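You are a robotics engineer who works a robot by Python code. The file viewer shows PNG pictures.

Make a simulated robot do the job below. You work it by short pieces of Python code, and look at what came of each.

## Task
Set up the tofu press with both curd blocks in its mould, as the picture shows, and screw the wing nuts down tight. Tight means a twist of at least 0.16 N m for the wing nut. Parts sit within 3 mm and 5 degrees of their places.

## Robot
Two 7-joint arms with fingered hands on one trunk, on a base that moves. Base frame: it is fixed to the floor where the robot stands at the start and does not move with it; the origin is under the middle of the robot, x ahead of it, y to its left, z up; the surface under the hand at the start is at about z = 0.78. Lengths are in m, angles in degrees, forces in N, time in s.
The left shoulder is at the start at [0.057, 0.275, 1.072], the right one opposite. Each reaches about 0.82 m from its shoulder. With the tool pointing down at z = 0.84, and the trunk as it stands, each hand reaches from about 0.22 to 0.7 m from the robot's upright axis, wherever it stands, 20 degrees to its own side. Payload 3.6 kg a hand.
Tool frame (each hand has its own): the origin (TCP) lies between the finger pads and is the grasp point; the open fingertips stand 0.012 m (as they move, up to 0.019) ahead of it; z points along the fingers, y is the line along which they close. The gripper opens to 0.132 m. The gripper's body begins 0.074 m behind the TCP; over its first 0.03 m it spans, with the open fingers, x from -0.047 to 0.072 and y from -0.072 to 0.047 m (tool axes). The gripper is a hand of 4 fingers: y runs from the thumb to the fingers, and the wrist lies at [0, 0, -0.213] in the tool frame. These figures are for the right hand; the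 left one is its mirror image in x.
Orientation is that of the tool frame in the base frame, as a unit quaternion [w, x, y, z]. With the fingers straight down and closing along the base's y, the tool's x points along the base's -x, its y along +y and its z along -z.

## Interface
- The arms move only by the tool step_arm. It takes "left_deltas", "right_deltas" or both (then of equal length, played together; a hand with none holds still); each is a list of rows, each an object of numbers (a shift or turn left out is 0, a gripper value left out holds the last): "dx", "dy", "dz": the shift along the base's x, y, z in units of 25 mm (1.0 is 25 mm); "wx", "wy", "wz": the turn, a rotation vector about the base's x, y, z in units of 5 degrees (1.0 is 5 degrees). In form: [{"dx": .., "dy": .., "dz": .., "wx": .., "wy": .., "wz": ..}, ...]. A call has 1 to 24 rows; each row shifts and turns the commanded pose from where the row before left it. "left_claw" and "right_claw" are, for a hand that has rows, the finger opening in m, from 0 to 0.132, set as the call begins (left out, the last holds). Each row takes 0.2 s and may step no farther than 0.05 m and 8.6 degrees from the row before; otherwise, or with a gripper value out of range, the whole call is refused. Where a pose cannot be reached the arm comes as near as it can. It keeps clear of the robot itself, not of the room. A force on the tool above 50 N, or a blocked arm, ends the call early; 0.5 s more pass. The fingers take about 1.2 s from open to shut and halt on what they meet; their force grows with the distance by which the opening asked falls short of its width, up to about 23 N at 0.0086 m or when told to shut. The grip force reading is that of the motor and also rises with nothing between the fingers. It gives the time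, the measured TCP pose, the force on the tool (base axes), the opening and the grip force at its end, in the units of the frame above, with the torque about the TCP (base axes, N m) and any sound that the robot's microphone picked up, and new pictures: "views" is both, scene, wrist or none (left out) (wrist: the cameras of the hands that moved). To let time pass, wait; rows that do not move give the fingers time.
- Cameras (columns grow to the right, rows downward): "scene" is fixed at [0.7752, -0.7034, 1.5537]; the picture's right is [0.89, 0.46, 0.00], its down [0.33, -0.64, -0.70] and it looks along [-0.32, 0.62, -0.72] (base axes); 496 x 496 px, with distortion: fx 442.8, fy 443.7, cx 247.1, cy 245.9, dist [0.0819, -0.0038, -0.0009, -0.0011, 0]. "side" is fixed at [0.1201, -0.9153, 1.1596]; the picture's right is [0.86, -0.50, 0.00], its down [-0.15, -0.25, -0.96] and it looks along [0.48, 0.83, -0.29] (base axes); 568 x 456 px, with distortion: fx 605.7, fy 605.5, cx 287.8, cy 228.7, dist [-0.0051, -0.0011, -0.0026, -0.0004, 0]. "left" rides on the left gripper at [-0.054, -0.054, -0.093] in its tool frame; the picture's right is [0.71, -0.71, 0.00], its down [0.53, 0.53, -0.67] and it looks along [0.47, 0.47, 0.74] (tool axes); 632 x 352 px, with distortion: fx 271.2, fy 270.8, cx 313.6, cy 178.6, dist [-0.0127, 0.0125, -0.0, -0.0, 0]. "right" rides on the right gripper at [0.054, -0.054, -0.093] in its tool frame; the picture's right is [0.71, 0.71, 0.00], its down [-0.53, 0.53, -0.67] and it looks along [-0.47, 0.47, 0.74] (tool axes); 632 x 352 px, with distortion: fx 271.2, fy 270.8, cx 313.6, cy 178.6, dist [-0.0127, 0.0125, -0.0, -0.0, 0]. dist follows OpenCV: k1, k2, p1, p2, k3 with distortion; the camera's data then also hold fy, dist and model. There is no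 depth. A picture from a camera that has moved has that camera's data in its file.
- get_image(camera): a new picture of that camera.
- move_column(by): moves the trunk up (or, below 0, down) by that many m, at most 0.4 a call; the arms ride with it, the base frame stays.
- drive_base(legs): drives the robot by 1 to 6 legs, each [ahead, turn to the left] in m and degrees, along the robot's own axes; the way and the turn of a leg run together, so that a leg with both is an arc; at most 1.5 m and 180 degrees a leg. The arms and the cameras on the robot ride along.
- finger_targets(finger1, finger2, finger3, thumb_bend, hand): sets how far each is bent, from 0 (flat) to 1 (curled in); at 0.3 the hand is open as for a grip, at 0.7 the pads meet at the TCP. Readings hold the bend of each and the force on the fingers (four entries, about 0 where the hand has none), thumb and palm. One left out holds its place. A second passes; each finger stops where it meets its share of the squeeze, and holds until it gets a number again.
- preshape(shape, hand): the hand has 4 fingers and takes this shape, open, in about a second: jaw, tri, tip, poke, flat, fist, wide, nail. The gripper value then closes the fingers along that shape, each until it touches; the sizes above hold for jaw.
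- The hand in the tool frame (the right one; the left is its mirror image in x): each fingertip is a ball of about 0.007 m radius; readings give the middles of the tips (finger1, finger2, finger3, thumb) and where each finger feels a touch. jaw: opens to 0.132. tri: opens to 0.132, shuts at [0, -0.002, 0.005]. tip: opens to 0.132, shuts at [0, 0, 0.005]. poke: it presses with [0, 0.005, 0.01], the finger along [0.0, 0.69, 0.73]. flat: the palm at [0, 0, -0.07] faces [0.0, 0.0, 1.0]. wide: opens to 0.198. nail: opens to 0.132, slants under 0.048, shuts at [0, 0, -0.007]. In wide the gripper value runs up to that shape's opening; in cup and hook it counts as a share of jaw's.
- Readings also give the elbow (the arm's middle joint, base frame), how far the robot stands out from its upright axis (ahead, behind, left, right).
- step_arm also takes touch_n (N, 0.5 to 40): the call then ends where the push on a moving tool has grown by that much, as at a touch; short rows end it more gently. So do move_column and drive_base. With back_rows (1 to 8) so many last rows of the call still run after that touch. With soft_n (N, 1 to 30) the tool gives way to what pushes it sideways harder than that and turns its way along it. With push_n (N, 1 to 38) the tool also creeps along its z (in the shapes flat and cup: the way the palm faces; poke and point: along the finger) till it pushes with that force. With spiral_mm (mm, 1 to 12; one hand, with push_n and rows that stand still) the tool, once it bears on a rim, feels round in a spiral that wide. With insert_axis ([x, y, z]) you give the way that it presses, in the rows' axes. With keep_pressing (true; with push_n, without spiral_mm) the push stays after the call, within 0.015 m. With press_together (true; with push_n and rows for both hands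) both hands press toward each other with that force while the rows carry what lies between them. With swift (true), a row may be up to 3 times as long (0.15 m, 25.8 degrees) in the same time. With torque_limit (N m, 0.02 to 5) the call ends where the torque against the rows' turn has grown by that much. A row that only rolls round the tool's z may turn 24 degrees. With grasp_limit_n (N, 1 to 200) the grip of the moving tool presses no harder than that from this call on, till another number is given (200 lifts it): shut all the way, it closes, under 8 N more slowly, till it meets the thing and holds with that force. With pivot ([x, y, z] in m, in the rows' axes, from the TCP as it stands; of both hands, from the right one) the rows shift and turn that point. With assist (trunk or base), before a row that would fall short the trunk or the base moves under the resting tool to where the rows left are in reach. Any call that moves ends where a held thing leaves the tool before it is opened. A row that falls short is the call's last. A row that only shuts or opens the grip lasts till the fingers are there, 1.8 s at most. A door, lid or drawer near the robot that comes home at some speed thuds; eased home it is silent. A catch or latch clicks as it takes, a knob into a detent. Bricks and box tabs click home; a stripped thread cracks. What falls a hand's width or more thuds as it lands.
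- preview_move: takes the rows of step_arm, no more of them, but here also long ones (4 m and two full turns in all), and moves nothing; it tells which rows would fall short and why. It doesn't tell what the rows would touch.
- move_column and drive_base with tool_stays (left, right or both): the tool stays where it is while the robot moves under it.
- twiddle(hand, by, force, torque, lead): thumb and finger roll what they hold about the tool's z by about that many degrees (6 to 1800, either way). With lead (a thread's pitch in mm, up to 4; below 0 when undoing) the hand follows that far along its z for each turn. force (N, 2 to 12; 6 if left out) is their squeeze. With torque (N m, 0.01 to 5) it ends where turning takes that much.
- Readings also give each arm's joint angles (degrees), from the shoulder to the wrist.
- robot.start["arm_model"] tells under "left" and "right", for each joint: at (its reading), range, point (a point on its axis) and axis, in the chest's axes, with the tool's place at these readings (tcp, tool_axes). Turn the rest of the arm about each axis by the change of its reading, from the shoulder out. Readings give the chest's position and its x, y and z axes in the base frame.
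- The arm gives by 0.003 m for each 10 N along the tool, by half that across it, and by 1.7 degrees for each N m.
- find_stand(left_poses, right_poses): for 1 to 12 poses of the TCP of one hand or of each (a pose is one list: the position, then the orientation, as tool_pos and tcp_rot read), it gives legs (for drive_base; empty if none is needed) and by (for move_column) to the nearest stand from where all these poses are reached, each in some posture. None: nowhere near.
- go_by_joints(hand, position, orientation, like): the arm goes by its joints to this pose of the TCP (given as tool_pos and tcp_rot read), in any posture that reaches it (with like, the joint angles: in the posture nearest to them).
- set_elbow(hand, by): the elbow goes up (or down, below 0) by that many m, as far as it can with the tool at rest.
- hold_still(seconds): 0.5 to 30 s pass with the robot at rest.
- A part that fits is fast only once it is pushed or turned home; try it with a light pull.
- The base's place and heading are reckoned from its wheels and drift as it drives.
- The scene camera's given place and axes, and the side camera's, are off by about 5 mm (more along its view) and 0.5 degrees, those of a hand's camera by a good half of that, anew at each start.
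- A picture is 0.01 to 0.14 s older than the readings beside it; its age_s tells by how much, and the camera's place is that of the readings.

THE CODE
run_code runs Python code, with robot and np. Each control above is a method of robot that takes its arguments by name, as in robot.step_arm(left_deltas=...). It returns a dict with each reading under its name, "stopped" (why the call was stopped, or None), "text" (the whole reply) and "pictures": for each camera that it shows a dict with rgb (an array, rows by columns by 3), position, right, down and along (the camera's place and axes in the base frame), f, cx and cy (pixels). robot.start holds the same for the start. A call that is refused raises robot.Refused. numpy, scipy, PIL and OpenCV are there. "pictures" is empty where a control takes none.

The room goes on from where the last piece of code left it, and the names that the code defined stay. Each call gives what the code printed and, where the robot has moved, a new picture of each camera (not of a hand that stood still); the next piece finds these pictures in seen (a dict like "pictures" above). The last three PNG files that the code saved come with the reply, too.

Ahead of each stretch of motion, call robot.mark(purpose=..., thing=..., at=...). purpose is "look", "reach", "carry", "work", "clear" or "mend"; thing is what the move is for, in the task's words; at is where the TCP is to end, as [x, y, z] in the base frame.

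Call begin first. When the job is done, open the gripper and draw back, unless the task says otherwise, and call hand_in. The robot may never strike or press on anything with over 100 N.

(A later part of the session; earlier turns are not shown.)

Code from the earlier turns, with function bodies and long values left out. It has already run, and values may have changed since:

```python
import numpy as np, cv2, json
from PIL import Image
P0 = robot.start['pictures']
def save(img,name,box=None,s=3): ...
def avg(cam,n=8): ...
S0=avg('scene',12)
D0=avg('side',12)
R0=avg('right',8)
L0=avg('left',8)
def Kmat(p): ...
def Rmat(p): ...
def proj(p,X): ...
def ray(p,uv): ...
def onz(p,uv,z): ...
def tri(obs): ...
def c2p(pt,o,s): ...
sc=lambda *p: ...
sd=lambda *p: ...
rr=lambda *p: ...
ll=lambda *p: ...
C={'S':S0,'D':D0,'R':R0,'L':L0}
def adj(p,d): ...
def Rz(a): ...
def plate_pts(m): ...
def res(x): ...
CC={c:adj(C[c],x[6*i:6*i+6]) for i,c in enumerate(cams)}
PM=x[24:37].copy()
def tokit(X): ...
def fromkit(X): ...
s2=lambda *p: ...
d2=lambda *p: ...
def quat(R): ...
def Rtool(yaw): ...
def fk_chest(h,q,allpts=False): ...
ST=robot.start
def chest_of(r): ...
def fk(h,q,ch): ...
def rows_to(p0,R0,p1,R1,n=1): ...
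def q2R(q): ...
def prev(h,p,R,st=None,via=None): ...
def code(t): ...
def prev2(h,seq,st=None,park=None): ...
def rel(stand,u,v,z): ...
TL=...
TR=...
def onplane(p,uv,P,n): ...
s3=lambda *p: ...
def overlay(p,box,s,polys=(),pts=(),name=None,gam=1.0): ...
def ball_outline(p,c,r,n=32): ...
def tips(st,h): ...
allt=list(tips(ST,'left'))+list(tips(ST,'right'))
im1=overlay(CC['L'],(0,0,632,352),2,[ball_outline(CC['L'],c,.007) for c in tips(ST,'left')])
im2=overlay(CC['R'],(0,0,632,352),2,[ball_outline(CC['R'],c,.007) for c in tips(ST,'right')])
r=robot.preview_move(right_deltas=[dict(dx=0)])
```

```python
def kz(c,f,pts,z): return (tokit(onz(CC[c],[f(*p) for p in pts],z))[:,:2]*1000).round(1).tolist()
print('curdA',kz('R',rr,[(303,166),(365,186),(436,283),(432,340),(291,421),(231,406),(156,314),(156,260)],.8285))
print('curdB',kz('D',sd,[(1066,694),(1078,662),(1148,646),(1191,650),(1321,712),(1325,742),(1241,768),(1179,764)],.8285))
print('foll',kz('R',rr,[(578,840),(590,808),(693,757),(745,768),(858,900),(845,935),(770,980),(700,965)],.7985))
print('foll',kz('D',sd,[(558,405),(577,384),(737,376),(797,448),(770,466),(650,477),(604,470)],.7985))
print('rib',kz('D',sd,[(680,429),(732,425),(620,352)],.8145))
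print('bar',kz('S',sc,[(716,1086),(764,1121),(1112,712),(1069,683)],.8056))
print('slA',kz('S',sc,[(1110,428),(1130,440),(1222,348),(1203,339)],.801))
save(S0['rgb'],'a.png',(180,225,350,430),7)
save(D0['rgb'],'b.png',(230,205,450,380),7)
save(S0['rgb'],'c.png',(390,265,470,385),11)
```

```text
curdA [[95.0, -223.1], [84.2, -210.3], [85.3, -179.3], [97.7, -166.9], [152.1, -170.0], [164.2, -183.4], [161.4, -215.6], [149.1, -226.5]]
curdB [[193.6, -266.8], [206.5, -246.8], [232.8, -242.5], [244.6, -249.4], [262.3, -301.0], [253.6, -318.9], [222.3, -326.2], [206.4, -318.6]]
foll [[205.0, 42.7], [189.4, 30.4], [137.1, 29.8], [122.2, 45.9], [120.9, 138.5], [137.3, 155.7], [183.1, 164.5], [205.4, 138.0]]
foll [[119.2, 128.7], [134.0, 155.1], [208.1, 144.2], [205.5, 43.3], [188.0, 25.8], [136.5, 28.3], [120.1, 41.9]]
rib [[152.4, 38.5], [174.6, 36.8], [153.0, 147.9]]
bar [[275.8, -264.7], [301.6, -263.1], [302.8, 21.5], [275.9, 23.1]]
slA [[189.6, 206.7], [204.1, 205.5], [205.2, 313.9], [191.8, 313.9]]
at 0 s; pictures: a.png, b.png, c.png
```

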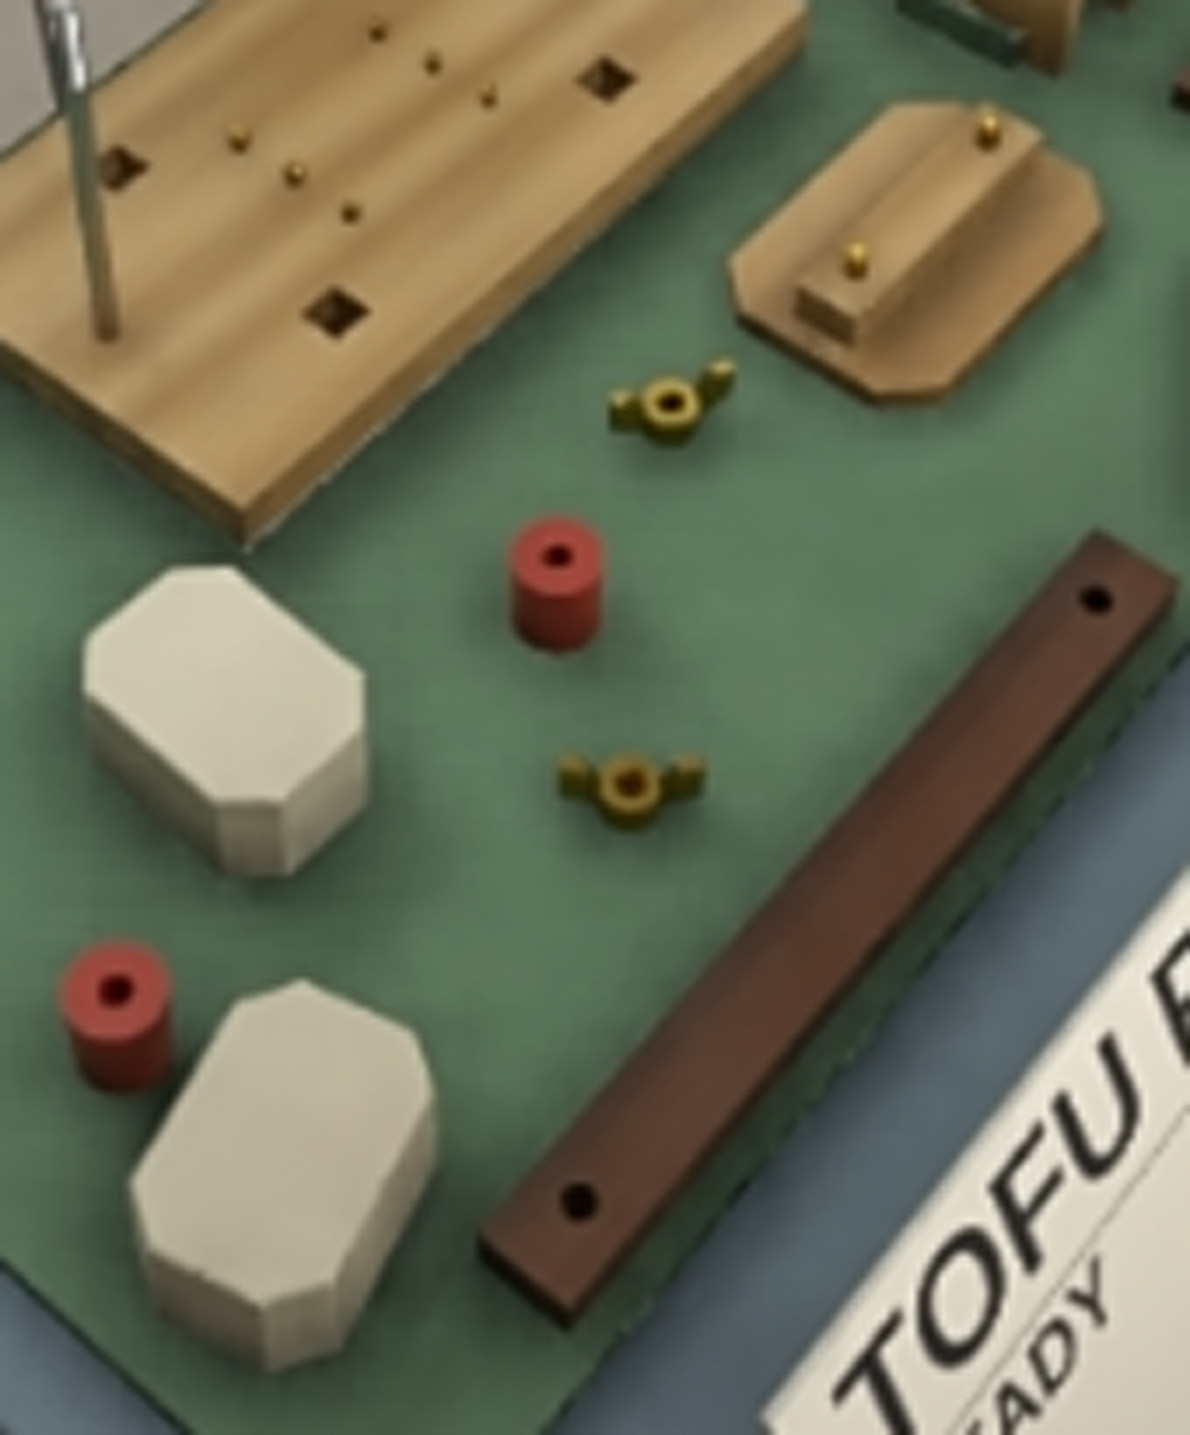

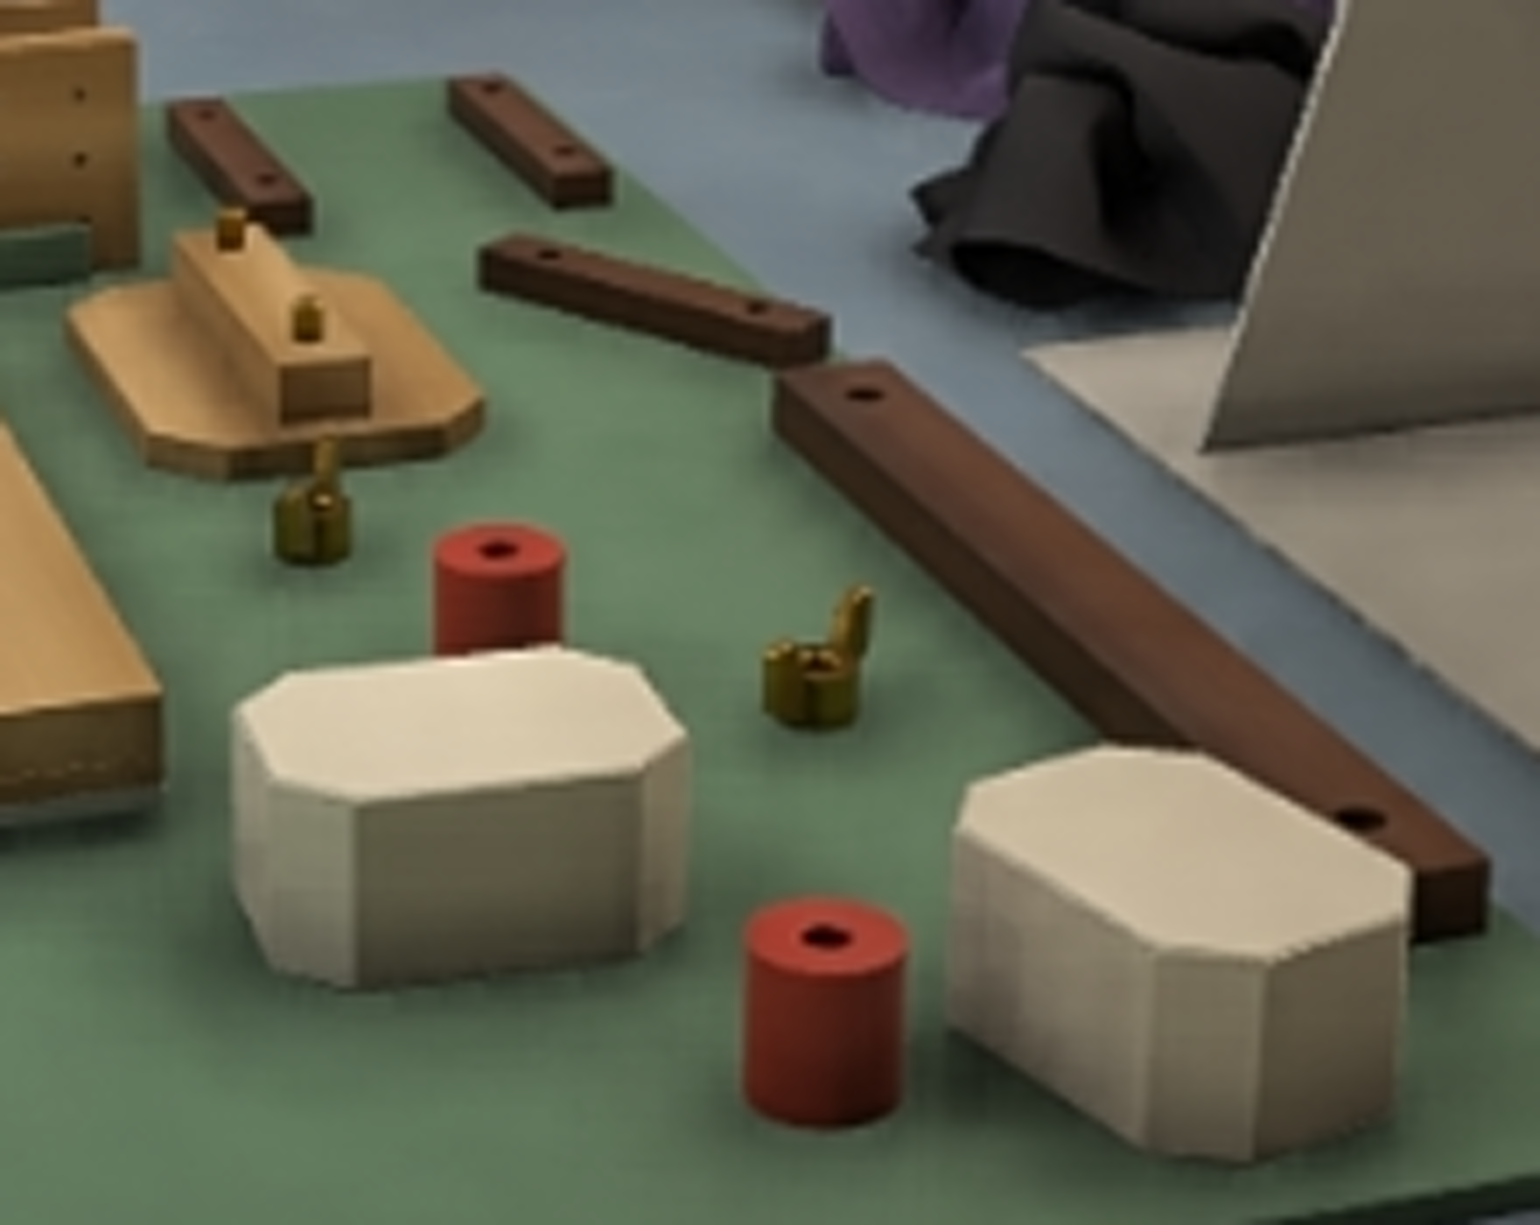

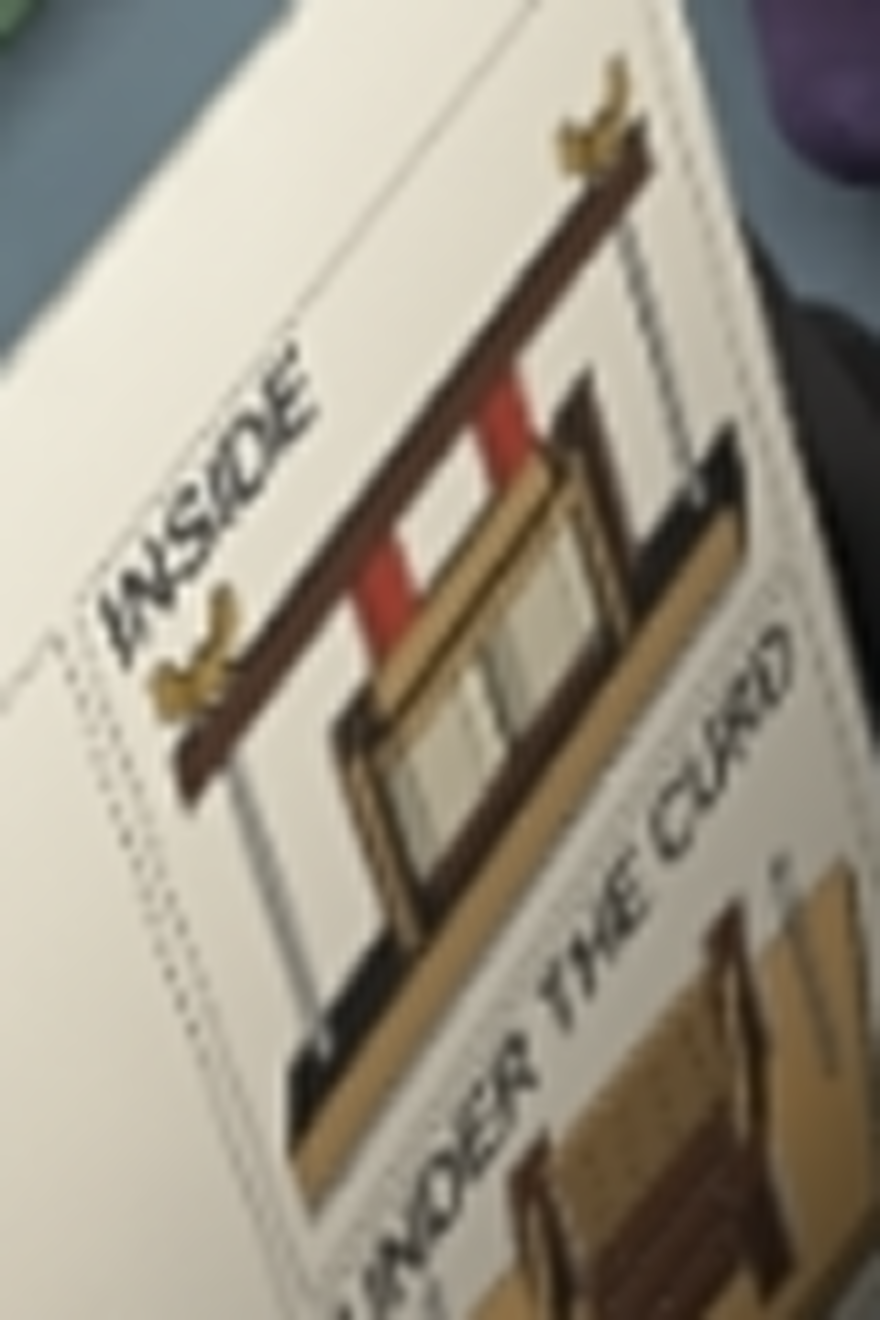

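```python
LIB=r'''
import numpy as np, cv2, copy
from PIL import Image
from scipy.spatial.transform import Rotation as Rot
from scipy.spatial import cKDTree
from scipy.ndimage import map_coordinates
def rect(a,b,c=(0,0)): return np.array([[-a,-b],[a,-b],[a,b],[-a,b]],float)+c
def octa(a,b,c): return np.array([[-a+c,-b],[a-c,-b],[a,-b+c],[a,b-c],[a-c,b],[-a+c,b],[-a,b-c],[-a,-b+c]],float)
def ngon(r,c=(0,0),n=16): t=np.arange(n)*2*np.pi/n; return np.c_[np.cos(t),np.sin(t)]*r+c
# shapes: list of primitives. ('p',poly,z0,z1,hull) prism, ('l',poly,z) loop, ('o',cx,cy,r,z) circle, ('c',cx,cy,r,z0,z1) cylinder, ('x',poly,z0,z1) occluder only
def shape(kind,P):
    if kind=='plate':
        L=[('p',rect(P['pl_a'],P['pl_b']),-P['pl_t'],0,None)]
        for i in (-1,1):
            for j in (-1,1): L.append(('l',rect(P['sk'],P['sk'],(i*P['sa'],j*P['sb'])),0))
            for k in (-1,0,1): L.append(('c',k*P['da'],i*P['db'],P['dr'],0,P['dh']))
            L.append(('c',0,i*P['st'],P['st_r'],0,P['st_h']))
        return L
    if kind=='post':   # grooves at +x and -y; z=0 at shoulder
        a,g,d=P['po_a'],P['po_g'],P['po_d']
        poly=np.array([[-a,-a],[-g,-a],[-g,-a+d],[g,-a+d],[g,-a],[a,-a],[a,-g],[a-d,-g],[a-d,g],[a,g],[a,a],[-a,a]])
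        return [('p',poly,0,P['po_h'],rect(a,a))]
    if kind=='wallL': return [('p',rect(P['wl'],P['wt']),0,P['wh'],None)]
    if kind=='wallS': return [('p',rect(P['ws'],P['wt']),0,P['wh'],None)]
    if kind=='slat': return [('p',rect(P['sl_a'],P['sl_b']),0,P['sl_h'],None)]+[('o',0,i*P['db'],P['sl_r'],P['sl_h']) for i in (-1,1)]
    if kind=='curd': return [('p',octa(P['cu_a'],P['cu_b'],P['cu_c']),0,P['cu_h'],None)]
    if kind=='foll':
        t=P['fo_t']; h=t+P['fo_rh']
        return [('p',octa(P['fo_a'],P['fo_b'],P['fo_c']),0,t,None),('p',rect(P['fo_ra'],P['fo_rb']),t,h,None)]+[('c',0,i*P['fo_p'],P['fo_pr'],h,h+P['fo_ph']) for i in (-1,1)]
    if kind=='red': return [('c',0,0,P['re_r'],0,P['re_h']),('o',0,0,P['re_i'],P['re_h'])]
    if kind=='bar': return [('p',rect(P['ba_a'],P['ba_b']),0,P['ba_h'],None)]+[('o',0,i*P['st'],P['ba_r'],P['ba_h']) for i in (-1,1)]
    if kind=='wash': return [('c',0,0,P['wa_r'],0,P['wa_h']),('o',0,0,P['wa_i'],P['wa_h'])]
    if kind=='nut': return [('c',0,0,P['nu_r'],0,P['nu_h']),('o',0,0,P['nu_i'],P['nu_h']),('x',rect(8,2.5,(16,0)),3,25),('x',rect(8,2.5,(-16,0)),3,25)]
    if kind=='racks':
        z=P['mat']; return [('x',rect(110,20,(28,310)),z,z+13.5)]+[('x',rect(a,9,(u,v)),z,z+14) for u,a in ((-15,26),(113,25)) for v in (197,242)]+[('x',rect(17,4,(-65.6,v)),z,z+7) for v in (-207.6,-287.5)]
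_NS={}
def samples(kind,P,cam):
    pts=[];tan=[];ids=[];e=0
    def seg(a,b):
        nonlocal e
        L=np.linalg.norm(b-a); n=_NS.setdefault((kind,e),int(max(3,min(150,L/0.8)))); t=(np.arange(n)+.5)/n
        pts.append(a+np.outer(t,b-a)); tan.append(np.tile((b-a)/max(L,1e-9),(n,1))); ids.append(np.c_[np.full(n,e),np.minimum(t,1-t)*L]); e+=1
    def circ(cx,cy,r,z):
        nonlocal e
        n=_NS.setdefault((kind,e),int(max(24,r*7))); t=np.arange(n)*2*np.pi/n
        pts.append(np.c_[cx+r*np.cos(t),cy+r*np.sin(t),np.full(n,z)]); tan.append(np.c_[-np.sin(t),np.cos(t),np.zeros(n)]); ids.append(np.c_[np.full(n,e),np.full(n,99.)]); e+=1
    def loop(poly,z):
        for i in range(len(poly)): seg(np.r_[poly[i],z],np.r_[poly[(i+1)%len(poly)],z])
    for s in shape(kind,P):
        if s[0]=='p':
            loop(s[1],s[3]); loop(s[1],s[2])
            for v in s[1]: seg(np.r_[v,s[2]],np.r_[v,s[3]])
        elif s[0]=='l': loop(s[1],s[2])
        elif s[0]=='o': circ(*s[1:])
        elif s[0]=='c':
            _,cx,cy,r,z0,z1=s; circ(cx,cy,r,z1); circ(cx,cy,r,z0)
            d=cam[:2]-[cx,cy]; D=max(np.linalg.norm(d),r*1.001); a0=np.arctan2(d[1],d[0]); da=np.arccos(r/D)
            for sg in (-1,1):
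                v=np.array([cx+r*np.cos(a0+sg*da),cy+r*np.sin(a0+sg*da)]); seg(np.r_[v,z0],np.r_[v,z1])
    if not pts: return np.zeros((0,3)),np.zeros((0,3)),np.zeros((0,2))
    return np.vstack(pts),np.vstack(tan),np.vstack(ids)
def solids(kind,P):
    out=[]
    for s in shape(kind,P):
        if s[0]=='p': poly,z0,z1=(s[1] if s[4] is None else s[4]),s[2],s[3]
        elif s[0]=='x': poly,z0,z1=s[1:]
        elif s[0]=='c': poly,z0,z1=ngon(s[3],s[1:3]),s[4],s[5]
        else: continue
        d=np.roll(poly,-1,0)-poly; n=np.c_[d[:,1],-d[:,0]]; n/=np.linalg.norm(n,axis=1,keepdims=True)
        N=np.vstack([np.c_[n,np.zeros(len(n))],[0,0,1],[0,0,-1]]); b=np.r_[(n*poly).sum(1),z1,-z0]
        out.append((N,b))
    return out
def RZ(a): a=np.radians(a); c,s=np.cos(a),np.sin(a); return np.array([[c,-s,0],[s,c,0],[0,0,1.]])
def rv(v): return cv2.Rodrigues(np.radians(np.array(v,float)))[0]
AX=('x','y','z','rx','ry','rz')
def get6(P,k): return np.array([P[k+'.'+a] for a in AX])
def set6(P,k,v):
    for a,x in zip(AX,v): P[k+'.'+a]=float(x)
def keys6(k,which=AX): return [k+'.'+a for a in which]
def b2k(P,stand):   # reported base (m) -> kit (mm): X=R@(1000*p - c)
    return RZ(-P[stand+'.rz']),np.array([P[stand+'.x'],P[stand+'.y'],0.])
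FLIP=np.array([[-1,0,0],[0,1,0],[0,0,-1.]])
def toolK(P,tp):   # tp: dict(key,stand,p,R): tool pose in the kit frame
    R,c=b2k(P,tp['stand']); d=get6(P,tp['key'])
    return R@(1000*tp['p']-c)+d[:3], rv(d[3:])@R@tp['R']
def partpose(P,im,name):
    ref=im['state'][name]
    v=get6(P,ref[0]); R=rv([v[3],v[4],0])@RZ(v[5]); t=v[:3]
    if ref[1] is None: return t,R
    T,A=toolK(P,im['tool'][ref[1]]); A=A@FLIP     # upright hand frame
    return T+A@t,A@R
def campose(P,im):
    c=im['cam']; d=get6(P,'cam_'+c)
    if c in ('scene','side'):
        R,o=b2k(P,'stand0'); return R@(1000*im['pos']-o)+R@d[:3], rv(d[3:])@im['R']@R.T
    T,A=toolK(P,im['tool'][c]); return T+A@(MOUNT[c][0]+d[:3]), rv(d[3:])@MOUNT[c][1]@A.T
def pr(im,cp,X):
    Xc=(X-cp[0])@cp[1].T; z=np.maximum(Xc[:,2],1e-3); x=Xc[:,0]/z; y=Xc[:,1]/z; r2=np.minimum(x*x+y*y,9); k1,k2,p1,p2,k3=im['dist']
    f=1+k1*r2+k2*r2*r2
    return np.c_[im['f']*(x*f+2*p1*x*y+p2*(r2+2*x*x))+im['cx'], im['fy']*(y*f+p1*(r2+2*y*y)+2*p2*x*y)+im['cy']]
def unpr(im,cp,uv):
    K=np.array([[im['f'],0,im['cx']],[0,im['fy'],im['cy']],[0,0,1.]])
    n=cv2.undistortPointsIter(np.array(uv,float).reshape(-1,1,2),K,np.array(im['dist'],float),None,None,(3,50,1e-9)).reshape(-1,2)
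    d=np.c_[n,np.ones(len(n))]@cp[1]; return d/np.linalg.norm(d,axis=1,keepdims=True)
def finger_chain(tip,i,h):
    sx=1 if h=='right' else -1
    e=np.array([[sx,0,0],[0,1,0],[-sx,0,0],[0,-1,0]][i],float)
    base=e*35+[0,0,-74.]; tip=np.array(tip)+e*1.3; d=tip-base; L=np.linalg.norm(d); u=d/L
    n=e-u*(e@u); n/=np.linalg.norm(n); bow=np.sqrt(max(87**2-L*L,0))*0.42
    return np.array([base,base+d*.5+n*bow*.8,base+d*.83+n*bow*.75,tip])
def hand_caps(tipsmm,h):
    caps=[]
    for i,t in enumerate(tipsmm):
        c=finger_chain(t,i,h)
        for k in range(3): caps.append((c[k],c[k+1]-(np.array([0,0,1.5]) if k==2 else 0),9.0 if k<2 else 8.5))
    return caps
def seg_dist(X,C,a,b):   # distance between segments X->C and a->b
    d1=C-X; d2=b-a; r=X-a; A=(d1*d1).sum(1); E=d2@d2+1e-9; F=r@d2; c=(d1*r).sum(1); B=d1@d2
    s=np.clip((B*F-c*E)/np.maximum(A*E-B*B,1e-9),0,1); t=np.clip((B*s+F)/E,0,1); s=np.clip((B*t-c)/A,0,1)
    return np.linalg.norm(X+d1*s[:,None]-a-np.outer(t,d2),axis=1)
def visible(P,im,cp,X,hands=True):
    ok=np.ones(len(X),bool)
    for nm in im['state']:
        t,R=partpose(P,im,nm); Xl=(X-t)@R; D=(cp[0]-t)@R-Xl
        for N,b in solids(KIND[nm],P):
            num=(b-0.35)-Xl@N.T; den=D@N.T
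            with np.errstate(all='ignore'): tt=num/den
            lo=np.where(den<0,tt,0).max(1); hi=np.where(den>0,tt,1).min(1)
            ok&=~(np.maximum(lo,0)<np.minimum(hi,1))
    if hands:
        for h,tp in im['tool'].items():
            T,A=toolK(P,tp); caps=hand_caps(tp['tips'],h)
            if im['cam']!=h: caps=caps+[(np.array([0,0,-105.]),np.array([0,0,-215.]),47),(MOUNT[h][0],MOUNT[h][0]*[.5,.5,1.2],22)]
            for a,b,r in caps: ok&=seg_dist(X,cp[0],T+A@a,T+A@b)>r+0.7
            if im['cam']!=h:
                w=T+A@[0,0,-213.]; R_,c_=b2k(P,tp['stand']); el=R_@(1000*tp['elbow']-c_); ok&=seg_dist(X,cp[0],w,el)>65
    return ok
def geom(P,im,nm,cp=None):
    cp=cp or campose(P,im); t,R=partpose(P,im,nm)
    p,tn,ids=samples(KIND[nm],P,(cp[0]-t)@R); return p@R.T+t,tn@R.T,ids
def measure(P,im,names=None,w=2.5,gmin=3.5):
    cp=campose(P,im); img=im['f32']; H,W=img.shape[:2]; G={}
    for nm in im['state']:
        X,T,ids=geom(P,im,nm,cp)
        if not len(X): continue
        uv=pr(im,cp,X); z=(X-cp[0])@cp[1][2]
        ok=(z>20)&(uv[:,0]>w+2)&(uv[:,0]<W-w-3)&(uv[:,1]>w+4)&(uv[:,1]<H-w-3)
        if im['cam'] in MOUNT: ok&=uv[:,1]<285
        i=np.where(ok)[0]
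        if len(i): i=i[visible(P,im,cp,X[i])]
        if len(i): G[nm]=(i,uv[i],(pr(im,cp,X[i]+T[i]*0.1)-uv[i])*10,ids[i])
    im['obs']={}
    if not G: return
    tree=cKDTree(np.vstack([g[1] for g in G.values()]))
    sep=2.2 if im['cam'] in ('scene','side') else 3.0
    for nm,(i,uv,tg,ids) in G.items():
        if names is not None and nm not in names: continue
        sc=np.linalg.norm(tg,axis=1); tg=tg/np.maximum(sc,1e-9)[:,None]; n=np.c_[-tg[:,1],tg[:,0]]
        ok=ids[:,1]*sc>1.3
        for s in np.r_[-sep,-sep*.6,sep*.6,sep]: ok&=tree.query(uv+n*s)[0]>0.9
        keep=[];last=None
        for j in np.where(ok)[0]:
            if last is None or np.linalg.norm(uv[j]-last)>1.6: keep.append(j); last=uv[j]
        if not keep: continue
        i,uv,tg,n,eid=i[keep],uv[keep],tg[keep],n[keep],ids[keep,0]
        s=np.arange(-w-1,w+1.01,.25); prof=0
        for a in (-.7,0,.7):
            Q=uv[:,None,:]+n[:,None,:]*s[None,:,None]+a*tg[:,None,:]
            prof=prof+cv2.remap(img,Q[...,0].astype(np.float32),Q[...,1].astype(np.float32),cv2.INTER_CUBIC)/3
        g=np.linalg.norm(prof[:,4:]-prof[:,:-4],axis=2); s2=s[2:-2]
        pk=(g[:,1:-1]>=g[:,:-2])&(g[:,1:-1]>g[:,2:])
        score=np.where(pk,g[:,1:-1]*np.exp(-.5*(s2[1:-1]/(w*.6))**2),0); k=score.argmax(1)+1; r=np.arange(len(k))
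        g0,g1,g2=g[r,k-1],g[r,k],g[r,k+1]; off=s2[k]+.25*.5*(g0-g2)/np.minimum(g0-2*g1+g2,-1e-6)
        ok=(score.max(1)>0)&(g1>gmin)
        if im['cam'] in MOUNT:
            for c in (prof[:,0],prof[:,-1]): ok&=~((c[:,2]>c[:,0]+12)&(c[:,2]>c[:,1]-12)&(c[:,0]<85))
        if ok.sum(): 
            cnt={e:(eid[ok]==e).sum() for e in set(eid[ok])}
            wt=np.minimum(g1[ok]/15,1)*np.array([min(1,(8/cnt[e]))**.5 for e in eid[ok]])
            im['obs'][nm]=(i[ok],(uv+n*off[:,None])[ok],n[ok],wt)
class Rec(dict):
    def __getitem__(s,k): s.used.add(k); return dict.__getitem__(s,k)
def gres(P,im,nm):
    cp=campose(P,im)
    if nm=='_pts':
        return np.concatenate([(pr(im,cp,np.atleast_2d(f(P,im)))[0]-uv)/sg for f,uv,sg in im['pts']])
    i,m,n,wt=im['obs'][nm]; X=geom(P,im,nm,cp)[0][i]
    return ((pr(im,cp,X)-m)*n).sum(1)*wt/(0.35 if im['cam'] in ('scene','side') else 0.6)
def solve(P,ims,free,priors={},iters=2,extra=None):
    free=list(dict.fromkeys(free)); ix={k:j for j,k in enumerate(free)}; n=len(free)
    for it in range(iters):
        Hs=np.zeros((n,n)); g=np.zeros(n); allr=[]
        groups=[(lambda P,im=im,nm=nm:gres(P,im,nm),True) for im in ims for nm in list(im['obs'])+(['_pts'] if im.get('pts') else [])]
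        for f in (extra or []): groups.append((f,False))
        for f,rob in groups:
            Q=Rec(P); Q.used=set(); r=np.atleast_1d(f(Q)); ks=[k for k in Q.used if k in ix]
            if not ks: continue
            J=np.zeros((len(r),len(ks)))
            for j,k in enumerate(ks):
                v=P[k]; P[k]=v+1e-3; J[:,j]=(np.atleast_1d(f(P))-r)/1e-3; P[k]=v
            wv=1/(1+(r/1.2)**2) if rob else np.ones(len(r)); jj=[ix[k] for k in ks]
            Hs[np.ix_(jj,jj)]+=J.T@(J*wv[:,None]); g[jj]+=J.T@(wv*r)
            if rob: allr.append(r)
        for k in free:
            mu,sg=priors.get(k,(P[k],8.0)); Hs[ix[k],ix[k]]+=1/sg**2; g[ix[k]]+=(P[k]-mu)/sg**2
        d=-np.linalg.solve(Hs,g)
        for k in free: P[k]+=d[ix[k]]
    sd=np.sqrt(np.diag(np.linalg.inv(Hs))); allr=np.concatenate(allr) if allr else np.zeros(1)
    return dict(zip(free,sd)),float(np.median(np.abs(allr))),len(allr)
def fit(P,ims,free,priors={},names=None,ws=(3,2.5,2),extra=None,iters=2):
    for w in ws:
        for im in ims: measure(P,im,names,w*(1 if im['cam'] in ('scene','side') else 1.5))
        out=solve(P,ims,free,priors,iters,extra)
    return out
def draw(P,im,box=None,s=2,name=None,obs=True,gam=1.0,model=True):
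    H,W=im['f32'].shape[:2]; x0,y0,x1,y1=box or (0,0,W,H)
    img=np.clip(255*(im['f32'][y0:y1,x0:x1]/255.)**gam,0,255).astype(np.uint8); o=cv2.resize(img,None,fx=s,fy=s,interpolation=cv2.INTER_CUBIC)
    cp=campose(P,im); f=lambda uv:np.round((uv-[x0,y0]+.5)*s-.5).astype(int)
    def put(q,col):
        q=q[(q[:,0]>=0)&(q[:,0]<o.shape[1]-1)&(q[:,1]>=0)&(q[:,1]<o.shape[0]-1)]
        o[q[:,1],q[:,0]]=col
        if s>=4: o[q[:,1]+1,q[:,0]]=col; o[q[:,1],q[:,0]+1]=col
    if model:
        for nm in im['state']:
            X=geom(P,im,nm,cp)[0]
            if not len(X): continue
            X=X[(X-cp[0])@cp[1][2]>20]
            if len(X): X=X[visible(P,im,cp,X)]
            if len(X): put(f(pr(im,cp,X)),(255,0,255))
        if obs:
            for nm,ob in im.get('obs',{}).items(): put(f(ob[1]),(0,255,255))
    if name: Image.fromarray(o).save(name)
    return o
def boxof(P,im,X,rad):
    cp=campose(P,im); X=np.array(X,float); uv=pr(im,cp,X[None])[0]; r=rad*im['f']/((X-cp[0])@cp[1][2]); H,W=im['f32'].shape[:2]
    return (int(max(0,uv[0]-r)),int(max(0,uv[1]-r)),int(min(W,uv[0]+r)),int(min(H,uv[1]+r)))
'''
open('lib.py','w').write(LIB); exec(LIB)
Rc=np.array([[.70711,.70711,0],[-.5257,.5257,-.6687],[-.4728,.4728,.7436]]); u_,s_,vt=np.linalg.svd(Rc); Rc=u_@vt
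Rl=Rc*[-1,1,1]; Rl[0]*=-1
MOUNT={'right':(np.array([54.,-54,-93.]),Rc),'left':(np.array([-54.,-54,-93.]),Rl)}
print(Rl,np.linalg.det(Rl),np.linalg.det(Rc))
P=dict(pl_a=79,pl_b=144.2,pl_t=22,sk=7.5,sa=48.8,sb=68.4,da=24.8,db=34.8,dr=2.7,dh=6,st=121.5,st_r=4,st_h=140,po_a=13,po_g=4.7,po_d=5.5,po_h=70,wl=60.5,ws=40.4,wt=3.8,wh=65,sl_a=8.5,sl_b=53,sl_h=10,sl_r=3,cu_a=39.3,cu_b=28.3,cu_c=12,cu_h=38,fo_a=42.5,fo_b=62,fo_c=15,fo_t=8,fo_ra=11,fo_rb=53,fo_rh=16,fo_p=37.6,fo_pr=3.5,fo_ph=9,re_r=13,re_i=4,re_h=28,ba_a=13.5,ba_b=143,ba_h=15,ba_r=5,wa_r=13,wa_i=4.5,wa_h=2.5,nu_r=9,nu_i=4,nu_h=11,mat=790.5)
P={k:float(v) for k,v in P.items()}
P.update({'stand0.x':PM[0]*1000,'stand0.y':PM[1]*1000,'stand0.rz':PM[3]})
m=P['mat']
INIT={'plate':('plate',0,0,817.6,0),'racks':('racks',0,0,0,0),
'post1':('post',-60.7,310,804,0),'post2':('post',-1,310,804,0),'post3':('post',58.2,310,804,90),'post4':('post',117.4,310,804,90),
'wL1':('wallL',-15.2,196,m,0),'wL2':('wallL',-15.2,241,m,0),'wS1':('wallS',113.4,197.5,m,0),'wS2':('wallS',113.4,242,m,0),
'slA':('slat',199.4,261,m,0),'slB':('slat',287.4,261,m,0),'slC':('slat',272.5,110,m,31.8),
'curdA':('curd',123.6,-196.9,m,-3.3),'curdB':('curd',227.7,-284,m,-75),'foll':('foll',163.2,91.5,m,0),
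'red1':('red',163.5,-97.6,m,0),'red2':('red',163.6,-281,m,0),'bar':('bar',288,-120.6,m,0),
'wash1':('wash',-65.7,-207.6,798,0),'wash2':('wash',-65.5,-287.5,798,0),'nut1':('nut',144.8,-17.6,m,68),'nut2':('nut',220.6,-135.3,m,42)}
KIND={k:v[0] for k,v in INIT.items()}; STATE={}
for k,v in INIT.items(): set6(P,k+'0',[v[1],v[2],v[3],0,0,v[4]]); STATE[k]=(k+'0',None)
STAND='stand0'; NT=[0]; TOOL={}
def tool_from_cam(h,pic):
    A=Rmat(pic).T@MOUNT[h][1]; return np.array(pic['position'])-A@MOUNT[h][0]/1000, A
def newtool(h,pic,st):
    p,A=tool_from_cam(h,pic); NT[0]+=1; key='tool%d'%NT[0]; set6(P,key,np.zeros(6))
    TOOL[h]=dict(key=key,stand=STAND,p=p,R=A,tips=np.array(st[h+'_fingertips'])*1000,elbow=np.array(st[h+'_elbow']),rp=np.array(st[h+'_tool_pos']),rR=q2R(st[h+'_tcp_rot']),q=st[h+'_joint angles'])
def mkim(cam,pic):
    return dict(cam=cam,f32=pic.get('f32',pic['rgb']).astype(np.float32),pos=np.array(pic['position']),R=Rmat(pic),f=pic['f'],fy=pic['fy'],cx=pic['cx'],cy=pic['cy'],dist=list(pic['dist']),state=dict(STATE),tool=dict(TOOL),obs={})
newtool('left',L0,ST); newtool('right',R0,ST)
I0=[mkim('scene',S0),mkim('side',D0),mkim('right',R0),mkim('left',L0)]
for im,c in zip(I0,'SDRL'):
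    set6(P,'cam_'+im['cam'],np.zeros(6)); dp=(CC[c]['position']-C[c]['position'])*1000
    dR=np.degrees(Rot.from_matrix(Rmat(CC[c])@Rmat(C[c]).T).as_rotvec())
    if c in 'RL': dp=dp@TOOL[im['cam']]['R']
    set6(P,'cam_'+im['cam'],np.r_[dp,dR])
draw(P,I0[0],(70,130,430,460),4,'a.png'); draw(P,I0[1],(100,150,480,440),4,'b.png'); draw(P,I0[2],(160,20,460,300),5,'c.png');
```

```text
[[ 0.7071 -0.7071 -0.    ]
 [ 0.5258  0.5258 -0.6687]
 [ 0.4728  0.4728  0.7435]] 1.0000000000000002 1.0000000000000002
at 0 s; pictures: a.png, b.png, c.png
```

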